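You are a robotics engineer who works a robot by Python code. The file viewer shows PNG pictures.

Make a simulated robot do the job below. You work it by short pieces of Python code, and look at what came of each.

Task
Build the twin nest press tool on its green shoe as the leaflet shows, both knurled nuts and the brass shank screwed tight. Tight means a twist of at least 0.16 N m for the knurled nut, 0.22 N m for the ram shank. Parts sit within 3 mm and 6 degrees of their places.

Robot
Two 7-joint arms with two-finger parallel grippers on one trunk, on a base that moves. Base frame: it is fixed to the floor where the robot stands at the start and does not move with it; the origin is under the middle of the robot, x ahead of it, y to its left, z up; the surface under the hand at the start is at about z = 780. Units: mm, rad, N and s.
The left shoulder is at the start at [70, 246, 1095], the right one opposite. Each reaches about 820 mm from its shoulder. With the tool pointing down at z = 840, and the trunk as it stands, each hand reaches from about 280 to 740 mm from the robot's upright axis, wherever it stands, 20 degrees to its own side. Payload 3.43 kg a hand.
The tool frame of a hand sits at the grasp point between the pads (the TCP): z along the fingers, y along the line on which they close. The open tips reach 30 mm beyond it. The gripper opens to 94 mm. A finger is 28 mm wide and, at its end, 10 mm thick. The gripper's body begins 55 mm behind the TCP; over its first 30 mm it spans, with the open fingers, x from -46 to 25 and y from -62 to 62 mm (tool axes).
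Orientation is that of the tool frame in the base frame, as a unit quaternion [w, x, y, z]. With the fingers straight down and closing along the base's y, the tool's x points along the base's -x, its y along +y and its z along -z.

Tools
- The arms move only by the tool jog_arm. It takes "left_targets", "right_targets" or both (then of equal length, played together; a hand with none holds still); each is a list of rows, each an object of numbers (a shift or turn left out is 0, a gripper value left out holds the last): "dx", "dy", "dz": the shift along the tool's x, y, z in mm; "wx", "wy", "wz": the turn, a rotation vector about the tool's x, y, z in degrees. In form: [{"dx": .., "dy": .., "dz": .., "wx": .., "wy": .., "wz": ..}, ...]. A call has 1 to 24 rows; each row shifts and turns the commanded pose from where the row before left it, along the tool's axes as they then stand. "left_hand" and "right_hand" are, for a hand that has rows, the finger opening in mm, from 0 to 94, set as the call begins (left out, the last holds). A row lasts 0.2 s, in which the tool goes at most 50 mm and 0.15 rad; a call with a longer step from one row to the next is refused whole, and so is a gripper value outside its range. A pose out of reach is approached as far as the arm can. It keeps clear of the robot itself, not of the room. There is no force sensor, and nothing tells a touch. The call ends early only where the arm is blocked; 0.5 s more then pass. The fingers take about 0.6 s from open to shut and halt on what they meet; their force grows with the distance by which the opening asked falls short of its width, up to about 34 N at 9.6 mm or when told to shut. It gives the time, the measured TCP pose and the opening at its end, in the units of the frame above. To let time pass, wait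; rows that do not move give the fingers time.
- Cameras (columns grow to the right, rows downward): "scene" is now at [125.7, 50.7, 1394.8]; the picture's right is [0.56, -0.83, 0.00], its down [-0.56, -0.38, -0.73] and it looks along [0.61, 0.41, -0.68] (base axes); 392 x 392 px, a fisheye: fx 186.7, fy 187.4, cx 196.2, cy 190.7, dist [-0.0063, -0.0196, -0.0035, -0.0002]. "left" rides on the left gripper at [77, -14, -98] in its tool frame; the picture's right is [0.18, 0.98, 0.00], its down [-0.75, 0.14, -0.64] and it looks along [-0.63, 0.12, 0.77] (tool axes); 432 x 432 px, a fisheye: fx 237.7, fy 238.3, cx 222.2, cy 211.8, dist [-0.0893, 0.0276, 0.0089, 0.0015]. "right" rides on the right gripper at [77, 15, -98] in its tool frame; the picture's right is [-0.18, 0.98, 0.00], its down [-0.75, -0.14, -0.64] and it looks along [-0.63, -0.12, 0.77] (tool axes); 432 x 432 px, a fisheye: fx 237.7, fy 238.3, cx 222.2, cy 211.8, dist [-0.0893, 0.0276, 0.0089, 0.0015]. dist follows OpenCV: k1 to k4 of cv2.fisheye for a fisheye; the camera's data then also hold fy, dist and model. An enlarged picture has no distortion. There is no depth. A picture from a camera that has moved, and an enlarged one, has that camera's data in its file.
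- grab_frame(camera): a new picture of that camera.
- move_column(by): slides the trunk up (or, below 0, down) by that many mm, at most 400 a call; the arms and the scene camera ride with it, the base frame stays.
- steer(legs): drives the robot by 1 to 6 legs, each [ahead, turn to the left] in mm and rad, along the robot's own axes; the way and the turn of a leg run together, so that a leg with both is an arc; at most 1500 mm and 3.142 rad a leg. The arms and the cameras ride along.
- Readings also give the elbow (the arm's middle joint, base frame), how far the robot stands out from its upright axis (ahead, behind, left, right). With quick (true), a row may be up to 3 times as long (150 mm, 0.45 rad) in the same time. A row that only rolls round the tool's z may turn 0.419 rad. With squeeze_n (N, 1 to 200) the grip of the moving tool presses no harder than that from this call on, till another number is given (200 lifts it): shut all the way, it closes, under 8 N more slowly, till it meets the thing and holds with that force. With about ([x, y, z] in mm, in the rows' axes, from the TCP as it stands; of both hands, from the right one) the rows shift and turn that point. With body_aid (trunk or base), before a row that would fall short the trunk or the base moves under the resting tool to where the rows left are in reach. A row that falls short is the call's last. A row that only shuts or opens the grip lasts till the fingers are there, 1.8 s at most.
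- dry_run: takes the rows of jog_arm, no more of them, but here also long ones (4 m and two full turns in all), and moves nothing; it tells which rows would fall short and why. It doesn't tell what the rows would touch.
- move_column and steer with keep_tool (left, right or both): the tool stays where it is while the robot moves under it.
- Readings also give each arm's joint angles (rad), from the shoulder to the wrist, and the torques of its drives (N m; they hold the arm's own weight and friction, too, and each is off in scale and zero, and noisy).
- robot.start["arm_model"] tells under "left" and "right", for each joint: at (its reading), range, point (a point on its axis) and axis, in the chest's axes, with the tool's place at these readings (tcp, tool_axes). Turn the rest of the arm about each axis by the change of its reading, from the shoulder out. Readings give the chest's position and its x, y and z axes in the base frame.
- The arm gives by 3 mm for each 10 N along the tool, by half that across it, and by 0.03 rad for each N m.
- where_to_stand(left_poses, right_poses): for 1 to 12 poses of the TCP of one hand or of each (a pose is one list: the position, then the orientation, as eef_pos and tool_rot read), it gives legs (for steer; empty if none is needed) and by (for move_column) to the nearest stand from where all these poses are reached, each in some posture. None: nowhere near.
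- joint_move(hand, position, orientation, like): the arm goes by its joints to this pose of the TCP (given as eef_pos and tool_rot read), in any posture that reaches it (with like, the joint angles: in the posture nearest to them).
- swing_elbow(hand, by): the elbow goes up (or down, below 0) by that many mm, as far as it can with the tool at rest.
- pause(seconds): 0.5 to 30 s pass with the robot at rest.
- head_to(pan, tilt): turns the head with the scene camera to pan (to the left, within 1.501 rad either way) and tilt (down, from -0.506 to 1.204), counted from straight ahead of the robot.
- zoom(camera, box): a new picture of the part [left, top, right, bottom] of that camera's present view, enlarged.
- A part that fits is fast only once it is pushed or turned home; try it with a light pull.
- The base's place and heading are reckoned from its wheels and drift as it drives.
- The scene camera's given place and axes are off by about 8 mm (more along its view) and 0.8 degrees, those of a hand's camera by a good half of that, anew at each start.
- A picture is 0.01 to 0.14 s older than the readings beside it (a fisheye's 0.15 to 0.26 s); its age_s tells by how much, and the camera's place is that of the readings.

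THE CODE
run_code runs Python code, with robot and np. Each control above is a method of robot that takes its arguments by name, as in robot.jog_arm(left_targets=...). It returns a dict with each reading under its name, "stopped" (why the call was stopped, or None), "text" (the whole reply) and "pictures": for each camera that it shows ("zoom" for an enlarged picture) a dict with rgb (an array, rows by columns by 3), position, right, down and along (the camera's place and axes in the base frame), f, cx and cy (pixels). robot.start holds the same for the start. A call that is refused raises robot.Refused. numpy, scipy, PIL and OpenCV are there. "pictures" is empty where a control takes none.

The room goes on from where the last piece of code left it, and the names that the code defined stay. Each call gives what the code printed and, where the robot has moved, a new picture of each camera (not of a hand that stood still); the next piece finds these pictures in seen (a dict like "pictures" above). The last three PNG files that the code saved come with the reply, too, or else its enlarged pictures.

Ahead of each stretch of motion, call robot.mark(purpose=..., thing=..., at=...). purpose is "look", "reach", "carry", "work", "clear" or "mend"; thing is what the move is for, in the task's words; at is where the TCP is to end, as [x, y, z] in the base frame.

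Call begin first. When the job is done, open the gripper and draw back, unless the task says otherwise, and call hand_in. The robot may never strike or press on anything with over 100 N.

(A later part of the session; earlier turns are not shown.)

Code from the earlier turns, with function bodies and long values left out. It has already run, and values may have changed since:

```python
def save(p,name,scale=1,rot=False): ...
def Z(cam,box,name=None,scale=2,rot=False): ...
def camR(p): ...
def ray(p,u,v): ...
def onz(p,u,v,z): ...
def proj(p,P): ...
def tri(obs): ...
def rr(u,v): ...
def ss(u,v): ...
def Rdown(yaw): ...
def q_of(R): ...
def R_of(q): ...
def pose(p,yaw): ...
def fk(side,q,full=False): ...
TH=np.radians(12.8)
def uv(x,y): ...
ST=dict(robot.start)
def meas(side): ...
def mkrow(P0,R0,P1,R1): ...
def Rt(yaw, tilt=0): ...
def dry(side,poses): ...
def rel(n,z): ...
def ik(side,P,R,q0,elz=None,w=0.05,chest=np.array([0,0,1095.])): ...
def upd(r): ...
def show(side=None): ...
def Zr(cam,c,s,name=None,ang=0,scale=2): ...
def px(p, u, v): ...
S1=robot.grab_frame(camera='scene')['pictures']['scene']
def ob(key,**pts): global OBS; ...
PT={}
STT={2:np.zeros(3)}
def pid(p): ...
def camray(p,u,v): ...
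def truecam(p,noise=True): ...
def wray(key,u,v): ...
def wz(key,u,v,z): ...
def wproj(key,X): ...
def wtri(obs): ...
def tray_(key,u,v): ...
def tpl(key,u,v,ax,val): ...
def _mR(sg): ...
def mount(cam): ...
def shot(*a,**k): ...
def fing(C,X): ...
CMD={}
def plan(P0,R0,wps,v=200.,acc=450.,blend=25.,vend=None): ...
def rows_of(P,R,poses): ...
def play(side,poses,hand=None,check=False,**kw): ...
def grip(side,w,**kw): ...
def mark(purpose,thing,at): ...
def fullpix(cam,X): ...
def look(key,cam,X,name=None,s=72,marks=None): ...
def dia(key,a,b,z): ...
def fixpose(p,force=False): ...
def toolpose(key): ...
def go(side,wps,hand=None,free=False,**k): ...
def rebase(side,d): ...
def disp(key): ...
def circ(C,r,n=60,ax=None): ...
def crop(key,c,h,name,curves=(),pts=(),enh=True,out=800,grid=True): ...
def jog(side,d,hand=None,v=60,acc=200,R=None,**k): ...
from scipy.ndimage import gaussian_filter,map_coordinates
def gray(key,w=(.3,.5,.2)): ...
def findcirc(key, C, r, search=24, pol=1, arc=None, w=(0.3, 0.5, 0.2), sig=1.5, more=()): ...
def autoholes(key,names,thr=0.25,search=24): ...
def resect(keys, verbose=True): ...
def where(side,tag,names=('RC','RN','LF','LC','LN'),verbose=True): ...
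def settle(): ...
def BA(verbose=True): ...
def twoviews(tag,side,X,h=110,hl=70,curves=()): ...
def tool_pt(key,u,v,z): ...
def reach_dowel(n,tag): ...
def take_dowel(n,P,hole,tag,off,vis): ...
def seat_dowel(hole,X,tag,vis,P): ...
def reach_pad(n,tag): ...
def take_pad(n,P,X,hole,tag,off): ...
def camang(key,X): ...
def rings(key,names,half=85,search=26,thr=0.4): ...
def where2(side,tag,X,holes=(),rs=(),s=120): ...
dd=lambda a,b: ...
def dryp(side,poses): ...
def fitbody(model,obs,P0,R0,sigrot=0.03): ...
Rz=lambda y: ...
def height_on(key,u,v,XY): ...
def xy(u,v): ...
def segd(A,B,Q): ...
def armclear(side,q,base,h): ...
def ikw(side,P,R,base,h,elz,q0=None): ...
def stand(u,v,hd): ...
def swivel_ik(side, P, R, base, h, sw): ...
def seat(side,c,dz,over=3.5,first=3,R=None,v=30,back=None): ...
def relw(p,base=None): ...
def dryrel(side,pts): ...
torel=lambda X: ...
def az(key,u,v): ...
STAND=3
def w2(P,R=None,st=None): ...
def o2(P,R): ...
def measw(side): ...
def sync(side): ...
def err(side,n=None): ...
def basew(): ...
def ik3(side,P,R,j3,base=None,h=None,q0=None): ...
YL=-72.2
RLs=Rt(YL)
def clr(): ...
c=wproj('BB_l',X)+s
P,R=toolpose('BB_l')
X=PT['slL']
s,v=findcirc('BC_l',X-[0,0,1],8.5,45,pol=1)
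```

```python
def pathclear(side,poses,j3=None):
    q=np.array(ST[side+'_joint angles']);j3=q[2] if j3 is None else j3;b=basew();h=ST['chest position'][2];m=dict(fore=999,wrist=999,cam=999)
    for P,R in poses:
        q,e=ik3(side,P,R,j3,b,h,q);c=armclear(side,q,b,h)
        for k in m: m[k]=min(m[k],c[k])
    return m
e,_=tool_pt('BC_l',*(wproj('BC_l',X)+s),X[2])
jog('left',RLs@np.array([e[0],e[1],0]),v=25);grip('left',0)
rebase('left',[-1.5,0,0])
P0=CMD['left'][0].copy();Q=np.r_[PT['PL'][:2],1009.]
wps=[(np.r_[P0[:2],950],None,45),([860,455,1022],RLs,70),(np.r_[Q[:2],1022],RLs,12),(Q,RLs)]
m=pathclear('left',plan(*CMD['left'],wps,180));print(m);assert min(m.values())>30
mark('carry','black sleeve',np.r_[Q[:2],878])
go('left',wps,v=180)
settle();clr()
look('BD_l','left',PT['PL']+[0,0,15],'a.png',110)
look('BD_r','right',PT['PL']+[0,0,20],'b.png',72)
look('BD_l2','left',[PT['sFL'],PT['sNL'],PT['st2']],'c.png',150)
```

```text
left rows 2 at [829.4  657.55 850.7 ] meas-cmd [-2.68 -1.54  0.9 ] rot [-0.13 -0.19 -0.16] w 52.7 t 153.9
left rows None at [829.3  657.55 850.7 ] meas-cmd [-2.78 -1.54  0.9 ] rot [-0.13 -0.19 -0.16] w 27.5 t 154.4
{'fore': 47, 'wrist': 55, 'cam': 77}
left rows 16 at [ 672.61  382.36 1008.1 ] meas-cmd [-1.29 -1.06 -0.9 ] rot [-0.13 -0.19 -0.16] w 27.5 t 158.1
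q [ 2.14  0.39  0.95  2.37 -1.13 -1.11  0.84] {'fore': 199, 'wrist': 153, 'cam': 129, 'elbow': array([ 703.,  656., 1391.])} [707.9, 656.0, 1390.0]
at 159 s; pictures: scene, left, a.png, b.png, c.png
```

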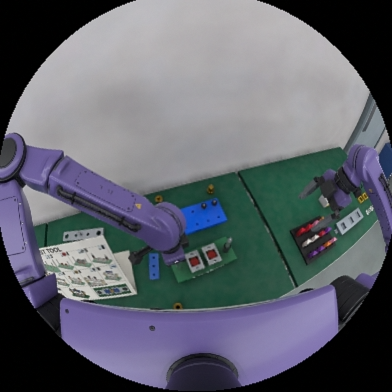

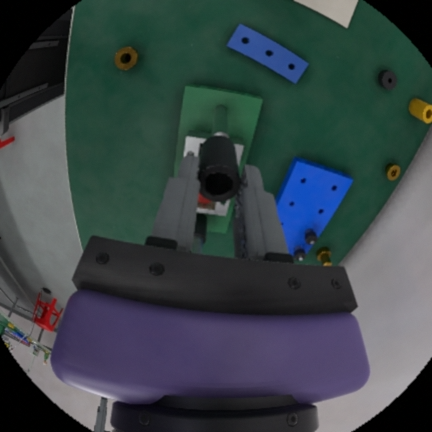

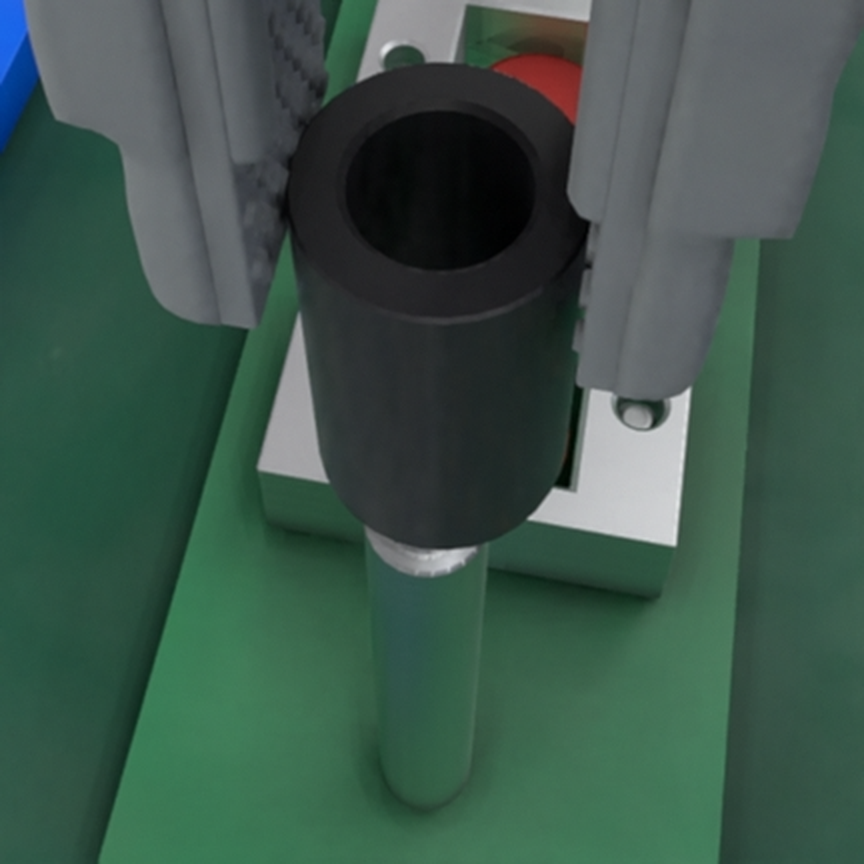

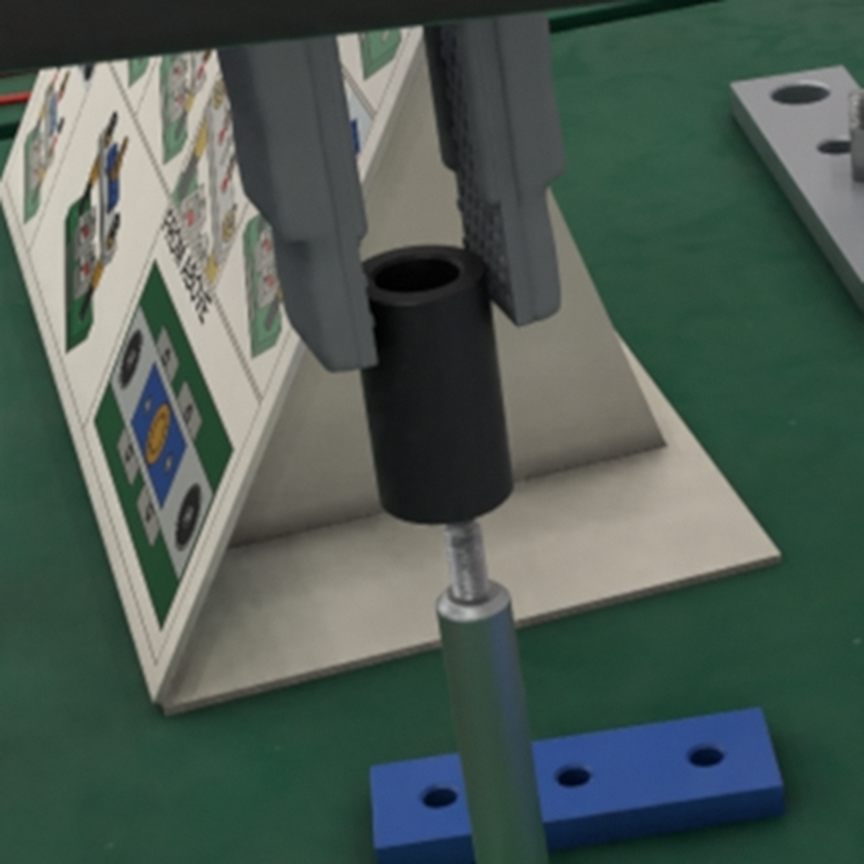

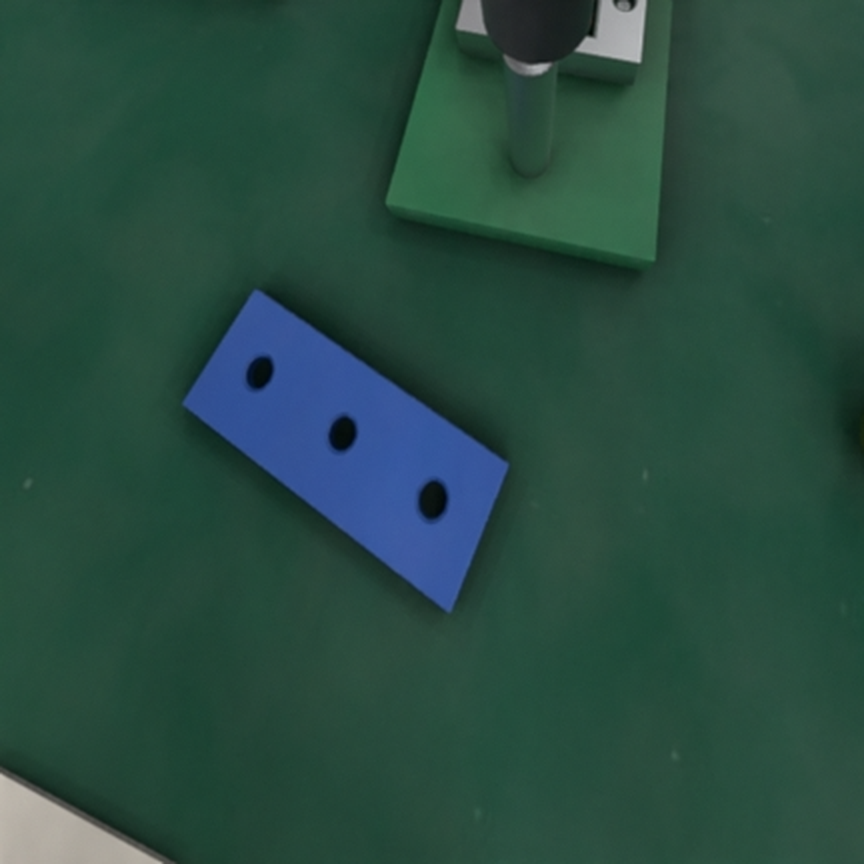

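```python
ob('BD_l2',sFL=(386,204),sNL=(656,261),st3=(259,372),st2=(342,433),st1=(433,499))
ob('BD_l',Lc4=(257,469),Lc1=(677,546),Lh1=(641,408))
def overpost(k,post,ztop,zbot,ro,pol=1,w=(.3,.5,.2),ri=8.5):
    P,R=resect([k],False);a=camang(k,PT[post+'s'])
    s,v=findcirc(k,PT[post+'s'],8,14,pol=-1,arc=(a-60,a+60));print('post',s,v)
    if v>0.35: ob(k,**{post+'s':tuple(wproj(k,PT[post+'s'])+s)})
    P,R=resect([k])
    Xt=P+R@[0,0,ztop];Xb=P+R@[0,0,zbot]
    s,v=findcirc(k,Xt-[0,0,1],ri,40,pol=1,w=w);Xt=wz(k,*(wproj(k,Xt)+s),Xt[2]);print('top',s,'%.2f'%v,R.T@(Xt-P))
    s,v=findcirc(k,Xb,ro,40,pol=pol,arc=(a-75,a+75),w=w);Xb=wz(k,*(wproj(k,Xb)+s),Xb[2]);print('bottom',s,'%.2f'%v,R.T@(Xb-P))
    print('post-bottom',PT[post]-Xb,'post-top',PT[post]-Xt)
    crop(k,(432,380),360,'a.png',[circ(Xt,ro-.4),circ(Xb,ro),circ(PT[post+'s'],8)])
    return P,R,Xt,Xb
P,R,Xt,Xb=overpost('BD_l','PL',21.3,70.8,14)
ob('BD_r',st1=(439,796),st2=(573,775),st3=(707,755),foot=(780,553),PLs=(475,603),pc4=(730,82));resect(['BD_r'],False)
crop('BD_r',(440,430),220,'b.png',[circ(Xt,13.6),circ(Xb,14),circ(PT['PLs'],8)])
print(wtri([('BD_r',424,272),('BD_l',*wproj('BD_l',Xt))]),Xt)
```

```text
post [-3.25 -4.25] 0.5607024326291081
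resect left [ 672.41  382.95 1007.57] n 9 chi2 29.2 true-cmd [-1.49 -0.47 -1.43]
top [-3.5   4.75] 0.71 [ 0.56  0.22 21.3 ]
bottom [2.5  8.25] 0.54 [ 0.93 -0.46 70.8 ]
post-bottom [ 1.87 -0.21 -6.93] post-top [  1.35  -0.11 -56.42]
(array([673.15, 383.68, 986.53]), array([0.66, 0.66])) [672.55 383.53 986.27]
at 159 s; pictures: a.png, b.png
```

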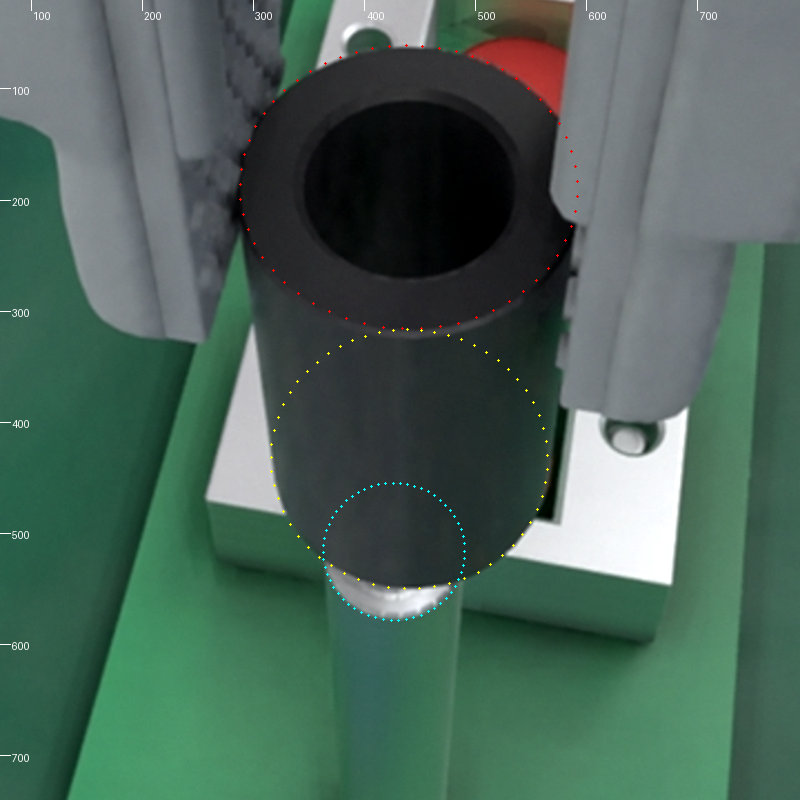

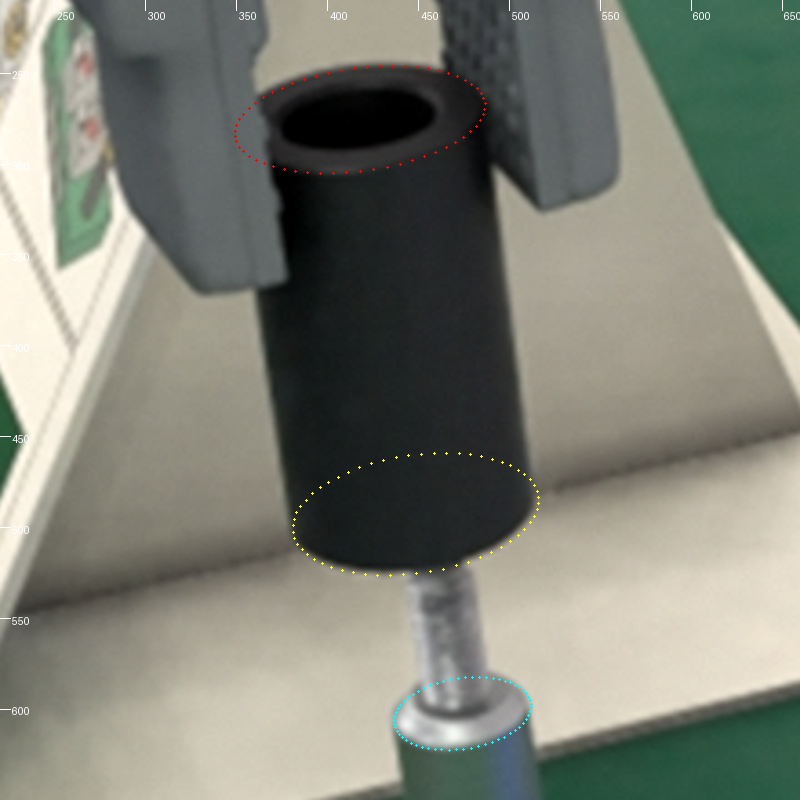

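```python
c=np.array([1.7,-0.2]);P0=CMD['left'][0].copy()
mark('carry','black sleeve',np.r_[PT['PL'][:2],878])
go('left',[(P0+[c[0],c[1],-6],RLs,3),(P0+[c[0],c[1],878.3-P[2]],RLs)],v=65,acc=150)
print(ST['left_joint torques']);clr()
for k,a in (('AG_s_slL',(0,167)),('AG_s_slL',(784,133)),('BA_l_far',(465,0)),('BA_l_far',(0,832))): print('back edge',uv(*wz(k,*a,778.7)[:2]))
settle()
look('BE_r','right',np.r_[PT['PL'][:2],860],'a.png',72)
look('BE_l','left',np.r_[PT['PL'][:2],840],'b.png',130)
shot('BE_s_wall','scene',(200,170),120,'c.png')
```

```text
left rows 13 at [674.61 381.27 881.  ] meas-cmd [-0.99 -1.95  1.27] rot [-0.07 -0.09 -0.16] w 27.5 t 161.7
[11.79, 1.72, 4.39, 0.57, -0.3, -0.32, 0.01]
q [ 1.81  0.23  0.75  2.18 -1.59 -0.95  0.98] {'fore': 118, 'wrist': 134, 'cam': 86, 'elbow': array([ 743.,  613., 1305.])} [745.1, 610.4, 1303.1]
back edge [1136.8  659.8]
back edge [1137.5   312.22]
back edge [1138.66  221.27]
back edge [1137.83  534.65]
at 162 s; pictures: scene, left, a.png, b.png, c.png
```

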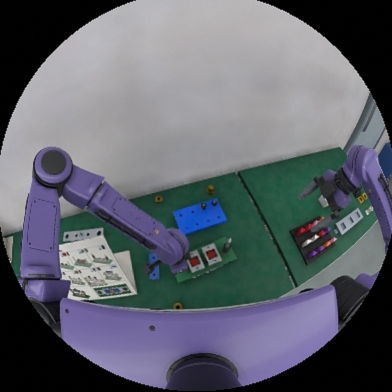

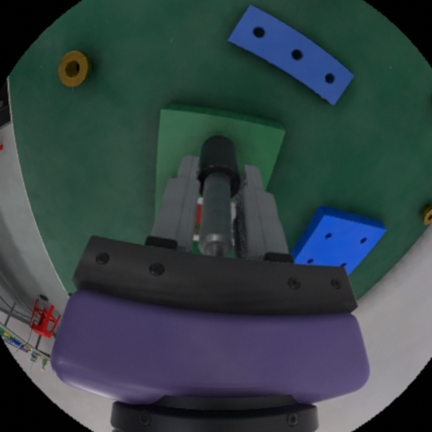

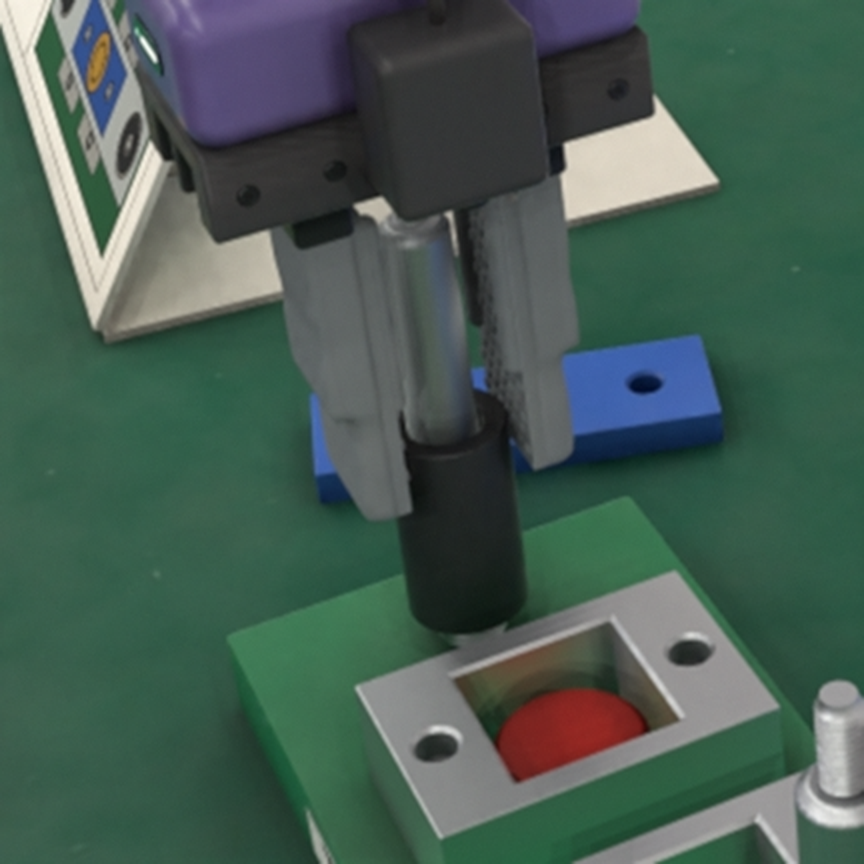

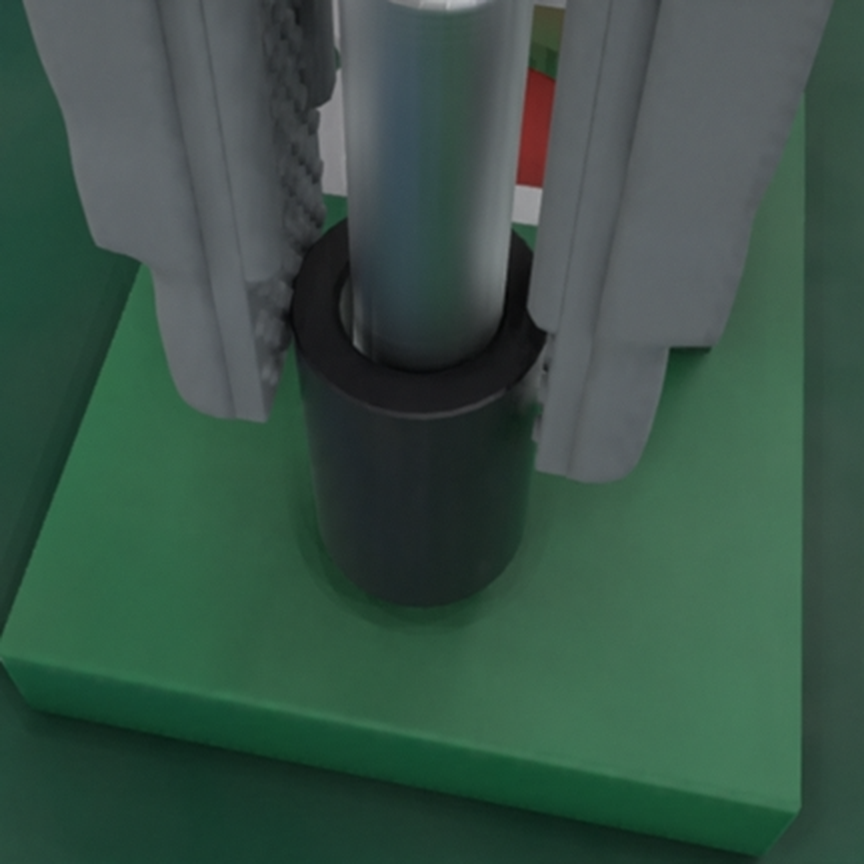

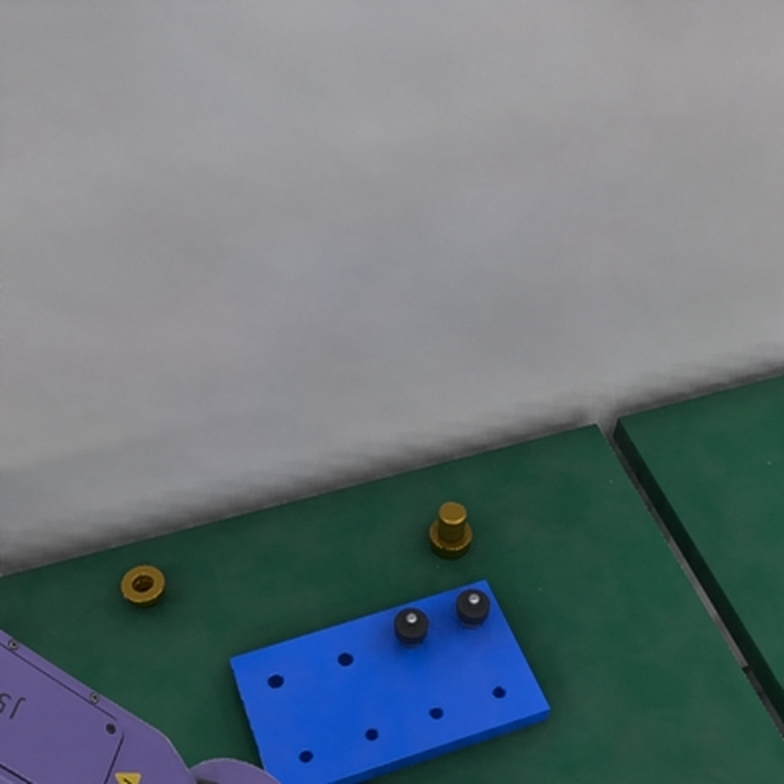

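```python
shot('BE_s_wr','scene',(352,140),70,'a.png')
save(S1,'b.png',2)
shot('BE_s_wl','scene',(34,232),66,'c.png')
```

```text
at 162 s; pictures: a.png, b.png, c.png
```

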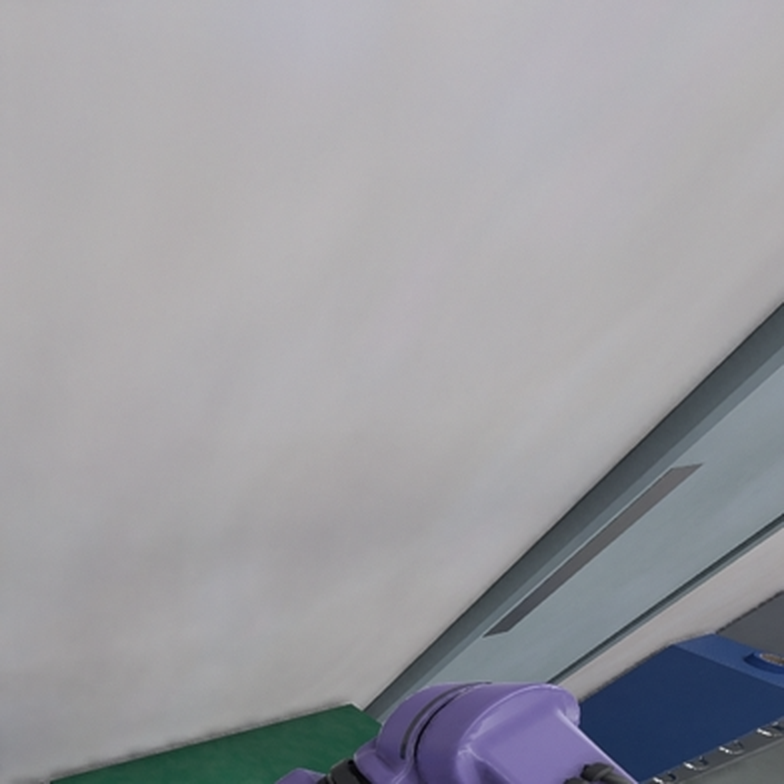

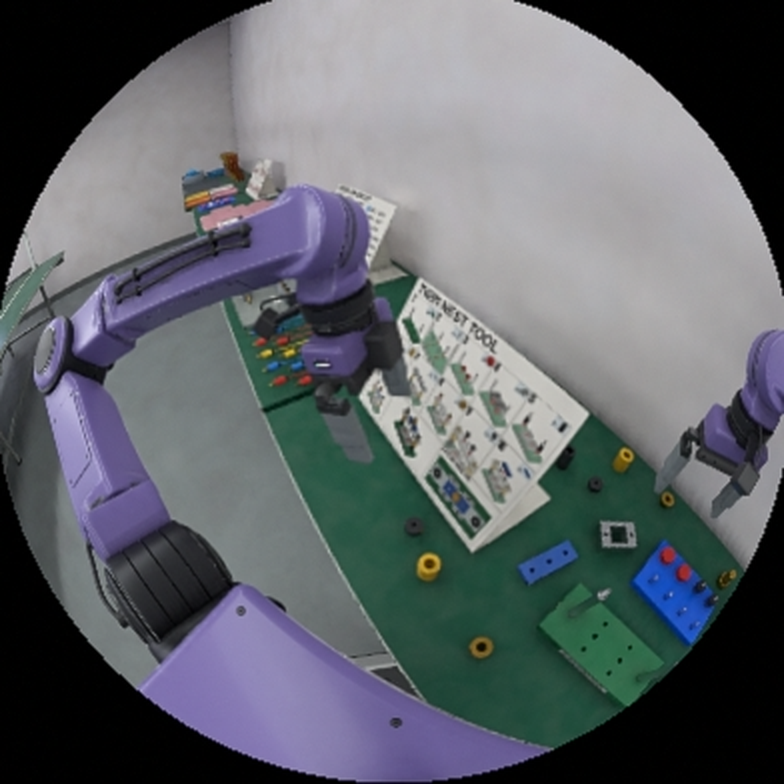

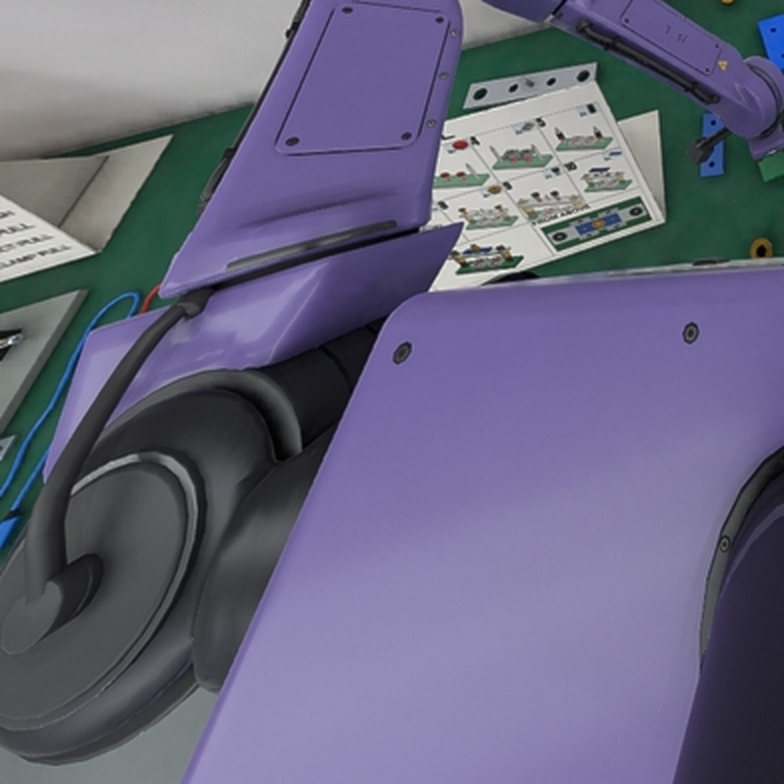

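```python
def wallimg(key,uw,vs,zs):
    Vv,Zz=np.meshgrid(vs,zs);X=np.c_[uw*np.cos(TH)-Vv.ravel()*np.sin(TH),uw*np.sin(TH)+Vv.ravel()*np.cos(TH),Zz.ravel()]
    q=wproj(key,X);a=np.asarray(disp(key)).astype(float)
    ch=np.stack([map_coordinates(a[...,i],[q[:,1],q[:,0]],order=1,cval=0) for i in range(3)],-1).reshape(Vv.shape+(3,))
    g=ch.mean(-1);m=(g>135)&(np.ptp(ch,axis=-1)<16)
    from scipy.ndimage import binary_erosion
    m=binary_erosion(m,iterations=4);lg=np.log(g+1)*m
    f=lambda s:gaussian_filter(lg,s)/(gaussian_filter(m*1.,s)+1e-6)
    return f(2)-f(9),m
vs=np.arange(-350,400,3.);zs=np.arange(860,1300,3.)
for k1,k2 in (('BE_s_wall','A_s_rh'),('BE_s_wall','A_r_self'),('BE_s_wall','AM_s_shank'),('BE_s_wall','AM_s_far')):
    out=[]
    for uw in range(1130,1260,10):
        a,m1=wallimg(k1,uw,vs,zs);b_,m2=wallimg(k2,uw,vs,zs);m=m1&m2
        out.append(round(float(np.corrcoef(a[m],b_[m])[0,1]),2) if m.sum()>300 else None)
    print(k1,k2,m.sum(),out)
```

```text
BE_s_wall A_s_rh 5080 [0.18, 0.18, 0.21, 0.23, 0.23, 0.2, 0.16, 0.1, 0.06, 0.0, -0.04, -0.08, -0.12]
BE_s_wall A_r_self 0 [-0.06, -0.16, -0.31, None, None, None, None, None, None, None, None, None, None]
BE_s_wall AM_s_shank 0 [0.48, None, None, None, None, None, None, None, None, None, None, None, None]
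BE_s_wall AM_s_far 0 [None, None, None, None, None, None, None, None, None, None, None, None, None]
at 162 s; pictures: none, as the robot has not moved
```

```python
mark('clear','black sleeve',np.r_[PT['PL'][:2],970])
grip('left',50)
P0=CMD['left'][0].copy();X=np.r_[PT['yF'][:2],819.]
wps=[(np.r_[P0[:2],985],None,22),([870,460,975],RLs,70),(np.r_[X[:2],915],RLs,35),(np.r_[X[:2],860],RLs)]
m=pathclear('left',plan(*CMD['left'],wps,180));print(m);assert min(m.values())>30
mark('reach','yellow sleeve',np.r_[X[:2],837])
go('left',wps,hand=56,v=180)
settle();clr()
def findtop(k,X,ri,search=50,w=(.3,.5,.2),pol=1,dz=1):
    s,v=findcirc(k,X-[0,0,dz],ri,search,pol=pol,w=w);e,Xn=tool_pt(k,*(wproj(k,X)+s),X[2]);print('found',s,'%.2f'%v,'in tool',e,'at',Xn);return e,Xn
look('BF_l','left',X-[0,0,10],None,100)
e,Xn=findtop('BF_l',X,8.5)
crop('BF_l',(432,432),380,'a.png',[circ(Xn-[0,0,1],8.5),circ(Xn,16.6),circ(Xn-[0,0,39.5],17)],enh=False)
look('BF_r','right',np.r_[PT['LC'][:2],850],'b.png',110)
look('BF_r2','right',X+[0,0,40],'c.png',72)
```

```text
left rows None at [675.8  383.58 880.5 ] meas-cmd [0.2  0.36 0.77] rot [-0.12  0.23 -0.32] w 50.2 t 162.7
{'fore': 115, 'wrist': 115, 'cam': 64}
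left rows 17 at [955.8  600.63 861.3 ] meas-cmd [-2.7   0.38  1.3 ] rot [-0.12  0.23 -0.32] w 56.2 t 166.8
q [ 1.6   0.65  0.88  1.28 -1.02 -1.1  -0.4 ] {'fore': 107, 'wrist': 171, 'cam': 197, 'elbow': array([ 708.,  725., 1243.])} [712.2, 722.7, 1244.5]
found [ -4.25 -10.5 ] 0.45 in tool [-1.32  2.75 41.69] at [959.33 599.5  819.  ]
at 167 s; pictures: scene, left, a.png, b.png, c.png
```

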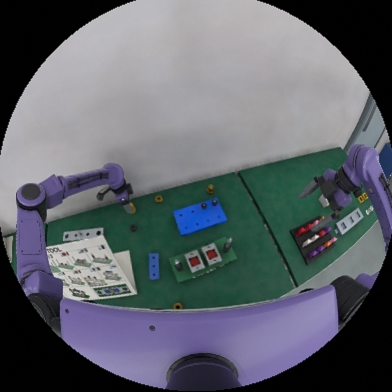

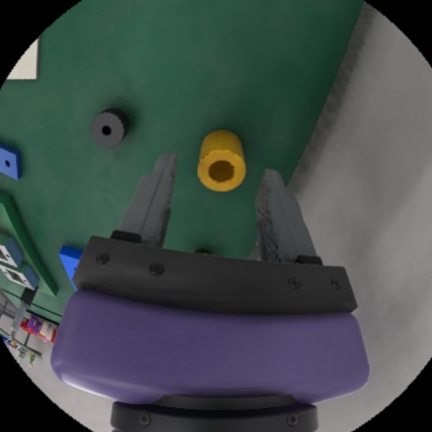

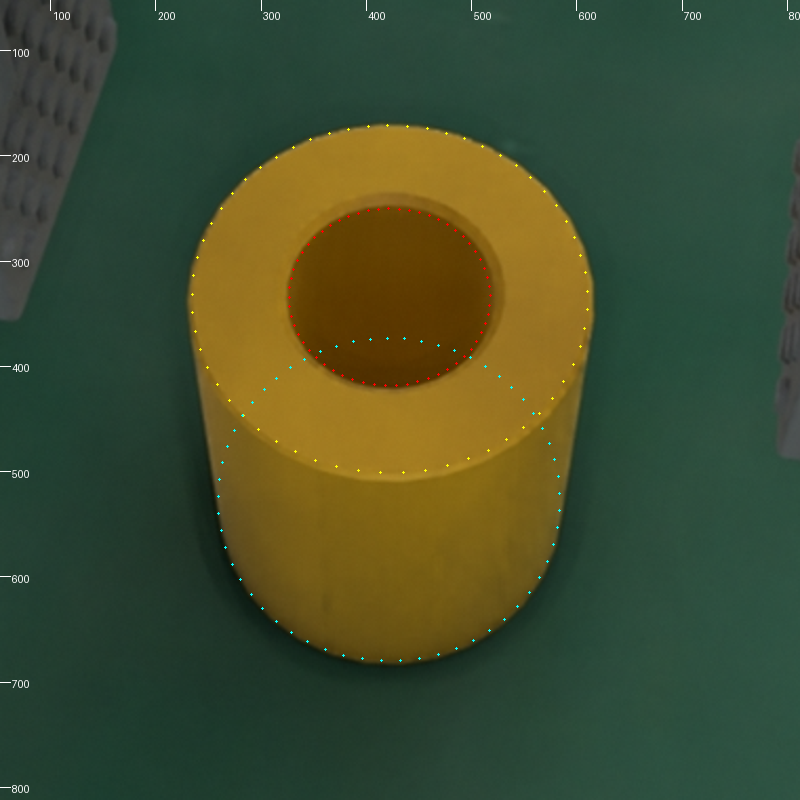

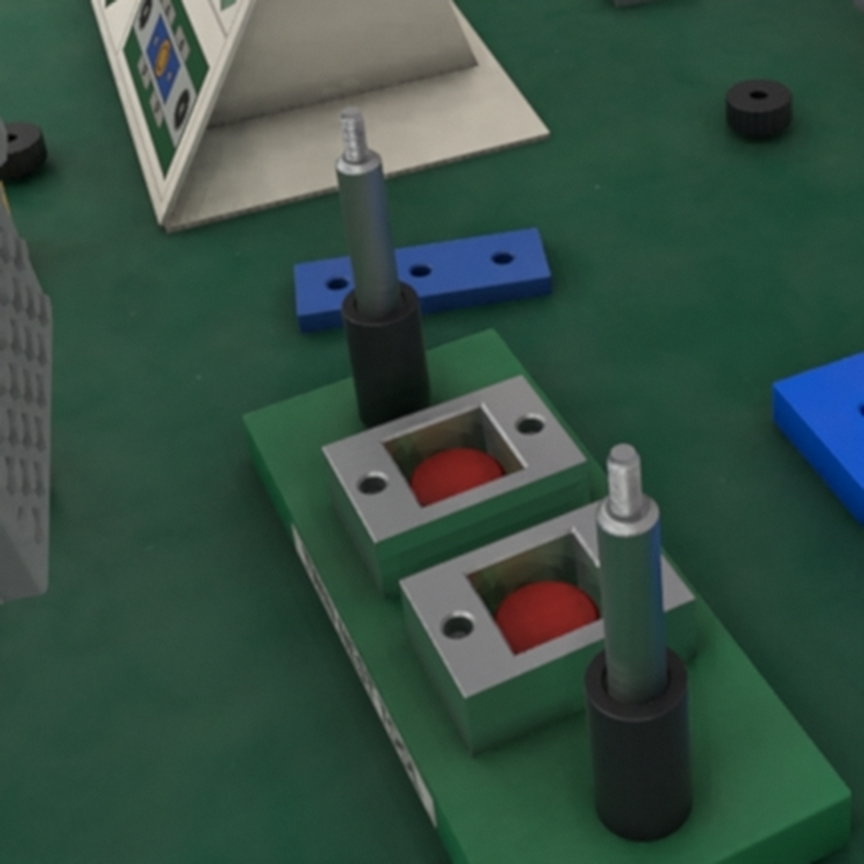

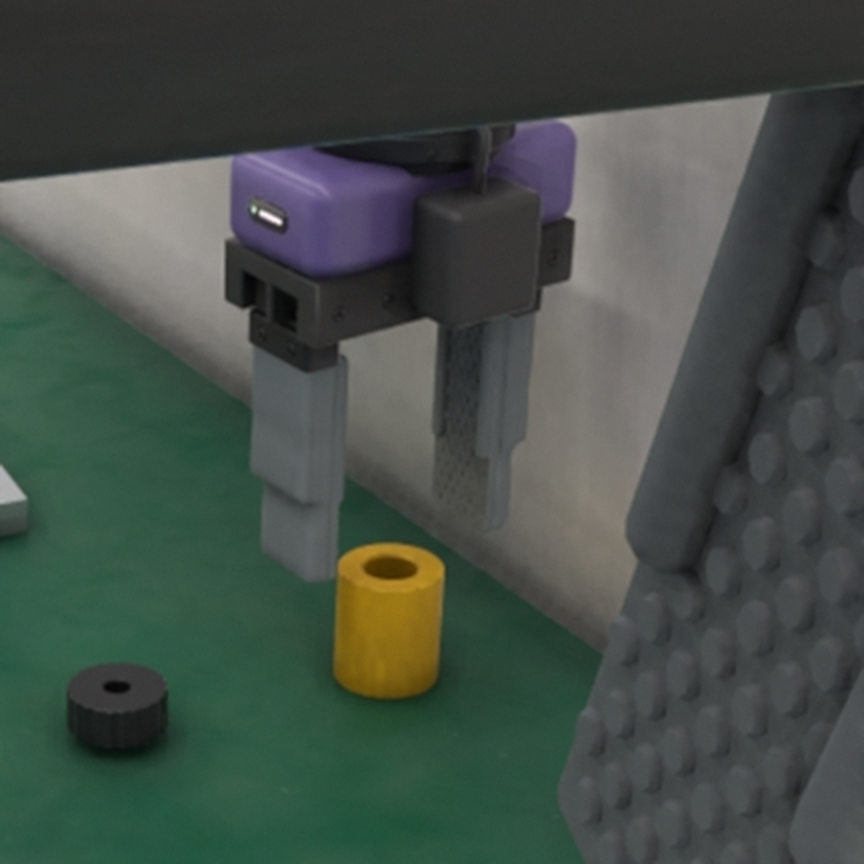

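```python
import inspect
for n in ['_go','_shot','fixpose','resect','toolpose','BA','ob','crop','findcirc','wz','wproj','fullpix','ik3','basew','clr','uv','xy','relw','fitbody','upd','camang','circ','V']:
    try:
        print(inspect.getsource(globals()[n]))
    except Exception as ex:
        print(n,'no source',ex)
show()
print(STT,STAND)
print({k:np.round(v,1).tolist() for k,v in PT.items()})
```

```text
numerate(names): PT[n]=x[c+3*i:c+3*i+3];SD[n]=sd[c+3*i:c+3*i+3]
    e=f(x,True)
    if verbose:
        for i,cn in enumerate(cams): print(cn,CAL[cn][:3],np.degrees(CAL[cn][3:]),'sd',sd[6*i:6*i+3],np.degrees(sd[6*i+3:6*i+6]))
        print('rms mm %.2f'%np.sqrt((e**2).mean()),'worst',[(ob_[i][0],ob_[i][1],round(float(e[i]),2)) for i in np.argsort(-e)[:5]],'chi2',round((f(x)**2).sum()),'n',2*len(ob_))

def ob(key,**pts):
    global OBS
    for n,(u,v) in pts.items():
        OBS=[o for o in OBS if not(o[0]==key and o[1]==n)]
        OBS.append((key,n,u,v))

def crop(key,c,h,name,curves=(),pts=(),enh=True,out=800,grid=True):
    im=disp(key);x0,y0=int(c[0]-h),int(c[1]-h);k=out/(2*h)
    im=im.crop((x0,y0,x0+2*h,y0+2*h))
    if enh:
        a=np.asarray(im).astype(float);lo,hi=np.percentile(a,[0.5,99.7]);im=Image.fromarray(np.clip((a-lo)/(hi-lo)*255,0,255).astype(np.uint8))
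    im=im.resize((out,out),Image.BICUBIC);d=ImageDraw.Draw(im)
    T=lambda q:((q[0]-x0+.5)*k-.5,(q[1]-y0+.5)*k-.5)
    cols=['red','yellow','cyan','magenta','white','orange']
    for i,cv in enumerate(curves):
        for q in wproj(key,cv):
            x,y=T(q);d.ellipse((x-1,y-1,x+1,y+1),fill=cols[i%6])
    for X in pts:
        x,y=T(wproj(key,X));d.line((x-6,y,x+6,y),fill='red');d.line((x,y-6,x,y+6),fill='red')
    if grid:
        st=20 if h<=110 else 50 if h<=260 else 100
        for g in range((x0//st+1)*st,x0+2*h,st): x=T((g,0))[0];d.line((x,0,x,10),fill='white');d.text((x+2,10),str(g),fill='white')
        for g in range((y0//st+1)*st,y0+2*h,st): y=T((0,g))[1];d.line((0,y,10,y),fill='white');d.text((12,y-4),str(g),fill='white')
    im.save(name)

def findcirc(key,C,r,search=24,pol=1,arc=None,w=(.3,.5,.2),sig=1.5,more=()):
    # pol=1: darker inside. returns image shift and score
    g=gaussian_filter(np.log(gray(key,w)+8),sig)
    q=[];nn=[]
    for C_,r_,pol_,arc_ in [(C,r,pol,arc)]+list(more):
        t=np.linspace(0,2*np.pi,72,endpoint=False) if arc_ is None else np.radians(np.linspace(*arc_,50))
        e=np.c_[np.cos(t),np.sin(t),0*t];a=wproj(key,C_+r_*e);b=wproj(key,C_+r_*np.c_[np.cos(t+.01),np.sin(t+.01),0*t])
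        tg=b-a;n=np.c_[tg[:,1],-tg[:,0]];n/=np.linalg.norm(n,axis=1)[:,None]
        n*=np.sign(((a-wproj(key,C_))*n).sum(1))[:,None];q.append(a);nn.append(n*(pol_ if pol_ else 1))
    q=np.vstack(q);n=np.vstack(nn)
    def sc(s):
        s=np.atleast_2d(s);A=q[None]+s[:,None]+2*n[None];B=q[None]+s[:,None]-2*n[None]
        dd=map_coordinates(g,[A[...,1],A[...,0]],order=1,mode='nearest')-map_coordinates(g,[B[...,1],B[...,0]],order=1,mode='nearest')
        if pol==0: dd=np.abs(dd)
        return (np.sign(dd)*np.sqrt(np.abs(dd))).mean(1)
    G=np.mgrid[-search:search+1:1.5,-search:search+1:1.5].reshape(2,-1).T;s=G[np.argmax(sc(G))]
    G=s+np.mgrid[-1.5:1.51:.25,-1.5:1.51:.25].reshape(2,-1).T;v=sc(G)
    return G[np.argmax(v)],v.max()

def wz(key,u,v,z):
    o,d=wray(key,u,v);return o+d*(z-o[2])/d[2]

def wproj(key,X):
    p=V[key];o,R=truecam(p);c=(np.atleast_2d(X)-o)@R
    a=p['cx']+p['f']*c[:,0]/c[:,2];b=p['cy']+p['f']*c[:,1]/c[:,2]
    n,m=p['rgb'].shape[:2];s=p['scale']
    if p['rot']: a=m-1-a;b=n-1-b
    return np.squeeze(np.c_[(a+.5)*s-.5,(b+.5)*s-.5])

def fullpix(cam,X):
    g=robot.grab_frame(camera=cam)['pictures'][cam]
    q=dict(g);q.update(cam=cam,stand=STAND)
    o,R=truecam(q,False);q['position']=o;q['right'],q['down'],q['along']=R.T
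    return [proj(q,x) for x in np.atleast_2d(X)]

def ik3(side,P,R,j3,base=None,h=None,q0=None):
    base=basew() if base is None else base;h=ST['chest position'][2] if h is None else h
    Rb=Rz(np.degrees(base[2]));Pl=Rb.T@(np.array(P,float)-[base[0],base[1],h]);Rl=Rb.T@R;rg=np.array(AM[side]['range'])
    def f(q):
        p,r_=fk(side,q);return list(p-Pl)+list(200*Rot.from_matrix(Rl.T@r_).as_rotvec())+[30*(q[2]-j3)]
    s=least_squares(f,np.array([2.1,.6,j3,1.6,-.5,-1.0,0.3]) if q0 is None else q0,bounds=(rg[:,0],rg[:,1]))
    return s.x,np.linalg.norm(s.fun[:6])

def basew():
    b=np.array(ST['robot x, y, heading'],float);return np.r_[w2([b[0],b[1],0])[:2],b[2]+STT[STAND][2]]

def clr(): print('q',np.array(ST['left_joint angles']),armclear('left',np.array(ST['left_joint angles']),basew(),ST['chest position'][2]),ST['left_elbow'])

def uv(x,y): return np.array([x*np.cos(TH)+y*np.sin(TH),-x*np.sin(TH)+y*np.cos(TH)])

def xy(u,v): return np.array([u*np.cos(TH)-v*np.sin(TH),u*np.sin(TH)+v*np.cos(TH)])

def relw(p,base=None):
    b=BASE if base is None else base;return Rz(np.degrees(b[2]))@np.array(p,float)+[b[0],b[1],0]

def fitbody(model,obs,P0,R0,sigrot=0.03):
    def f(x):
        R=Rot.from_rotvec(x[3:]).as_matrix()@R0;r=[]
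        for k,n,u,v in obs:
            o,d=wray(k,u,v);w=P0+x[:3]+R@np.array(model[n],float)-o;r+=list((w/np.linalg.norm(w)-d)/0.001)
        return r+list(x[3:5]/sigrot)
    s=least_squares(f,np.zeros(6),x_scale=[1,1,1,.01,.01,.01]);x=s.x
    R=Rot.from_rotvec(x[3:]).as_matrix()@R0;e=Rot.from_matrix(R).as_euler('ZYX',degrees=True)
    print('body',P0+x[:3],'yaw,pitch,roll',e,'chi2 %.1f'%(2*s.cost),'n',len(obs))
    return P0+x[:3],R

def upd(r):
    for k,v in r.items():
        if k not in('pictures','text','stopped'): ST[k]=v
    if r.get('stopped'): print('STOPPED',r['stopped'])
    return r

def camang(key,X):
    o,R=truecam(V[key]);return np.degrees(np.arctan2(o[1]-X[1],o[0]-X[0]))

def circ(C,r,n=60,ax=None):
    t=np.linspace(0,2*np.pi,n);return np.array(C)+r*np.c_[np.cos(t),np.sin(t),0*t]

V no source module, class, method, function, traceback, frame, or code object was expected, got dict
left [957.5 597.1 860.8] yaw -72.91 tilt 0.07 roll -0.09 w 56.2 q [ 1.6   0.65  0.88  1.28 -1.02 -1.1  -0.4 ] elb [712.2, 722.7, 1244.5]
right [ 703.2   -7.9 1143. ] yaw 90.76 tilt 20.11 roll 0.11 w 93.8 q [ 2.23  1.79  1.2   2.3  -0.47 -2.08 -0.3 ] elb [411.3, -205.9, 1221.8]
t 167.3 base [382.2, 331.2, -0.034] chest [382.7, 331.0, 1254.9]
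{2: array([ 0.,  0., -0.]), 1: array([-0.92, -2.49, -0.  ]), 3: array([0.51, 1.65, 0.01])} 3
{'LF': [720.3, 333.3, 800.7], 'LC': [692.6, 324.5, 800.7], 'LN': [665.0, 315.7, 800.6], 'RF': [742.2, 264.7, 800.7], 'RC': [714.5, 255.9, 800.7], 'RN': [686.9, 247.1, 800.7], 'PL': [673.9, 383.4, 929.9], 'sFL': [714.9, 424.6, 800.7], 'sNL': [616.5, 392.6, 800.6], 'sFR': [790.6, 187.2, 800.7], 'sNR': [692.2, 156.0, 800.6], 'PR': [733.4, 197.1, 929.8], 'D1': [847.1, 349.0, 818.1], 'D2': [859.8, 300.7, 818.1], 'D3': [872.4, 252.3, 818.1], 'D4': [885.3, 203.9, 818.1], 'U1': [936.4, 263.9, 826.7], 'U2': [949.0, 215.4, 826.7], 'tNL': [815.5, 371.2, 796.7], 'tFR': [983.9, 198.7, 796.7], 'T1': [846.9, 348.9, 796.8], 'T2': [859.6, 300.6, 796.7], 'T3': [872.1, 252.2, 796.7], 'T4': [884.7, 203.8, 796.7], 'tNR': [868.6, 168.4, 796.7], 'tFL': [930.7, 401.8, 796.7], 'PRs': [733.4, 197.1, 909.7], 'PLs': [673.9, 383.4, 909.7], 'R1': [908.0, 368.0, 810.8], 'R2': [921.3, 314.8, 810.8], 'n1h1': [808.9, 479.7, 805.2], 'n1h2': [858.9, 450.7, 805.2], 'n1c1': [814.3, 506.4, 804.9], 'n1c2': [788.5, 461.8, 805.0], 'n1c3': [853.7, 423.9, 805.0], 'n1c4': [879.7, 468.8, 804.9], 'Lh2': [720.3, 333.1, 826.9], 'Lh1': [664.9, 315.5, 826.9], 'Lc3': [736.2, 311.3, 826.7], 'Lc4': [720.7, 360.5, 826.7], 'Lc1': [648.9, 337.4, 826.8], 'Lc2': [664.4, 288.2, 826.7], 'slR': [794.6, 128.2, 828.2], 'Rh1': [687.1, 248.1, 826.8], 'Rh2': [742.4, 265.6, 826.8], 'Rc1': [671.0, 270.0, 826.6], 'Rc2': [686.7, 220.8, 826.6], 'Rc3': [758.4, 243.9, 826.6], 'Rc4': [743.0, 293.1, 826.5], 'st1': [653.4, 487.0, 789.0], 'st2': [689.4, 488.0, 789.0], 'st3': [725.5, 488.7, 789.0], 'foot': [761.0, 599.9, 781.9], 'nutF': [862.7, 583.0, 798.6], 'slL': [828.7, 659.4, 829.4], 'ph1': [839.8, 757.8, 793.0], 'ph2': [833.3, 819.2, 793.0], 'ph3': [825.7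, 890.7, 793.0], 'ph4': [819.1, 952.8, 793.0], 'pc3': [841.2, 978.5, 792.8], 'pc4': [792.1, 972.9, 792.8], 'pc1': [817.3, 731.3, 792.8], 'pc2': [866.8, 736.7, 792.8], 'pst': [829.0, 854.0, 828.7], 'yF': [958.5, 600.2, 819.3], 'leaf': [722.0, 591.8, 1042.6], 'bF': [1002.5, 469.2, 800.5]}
at 167 s; pictures: none, as the robot has not moved
```

```python
from PIL import Image
for c in ['scene','left','right']:
    r=robot.grab_frame(camera=c);im=Image.fromarray(r['pictures'][c]['rgb'])
    if c!='scene': im=im.rotate(180)
    im.resize((864,864),Image.LANCZOS).save(c+'.png')
```

```text
at 167 s; pictures: scene.png, left.png, right.png
```

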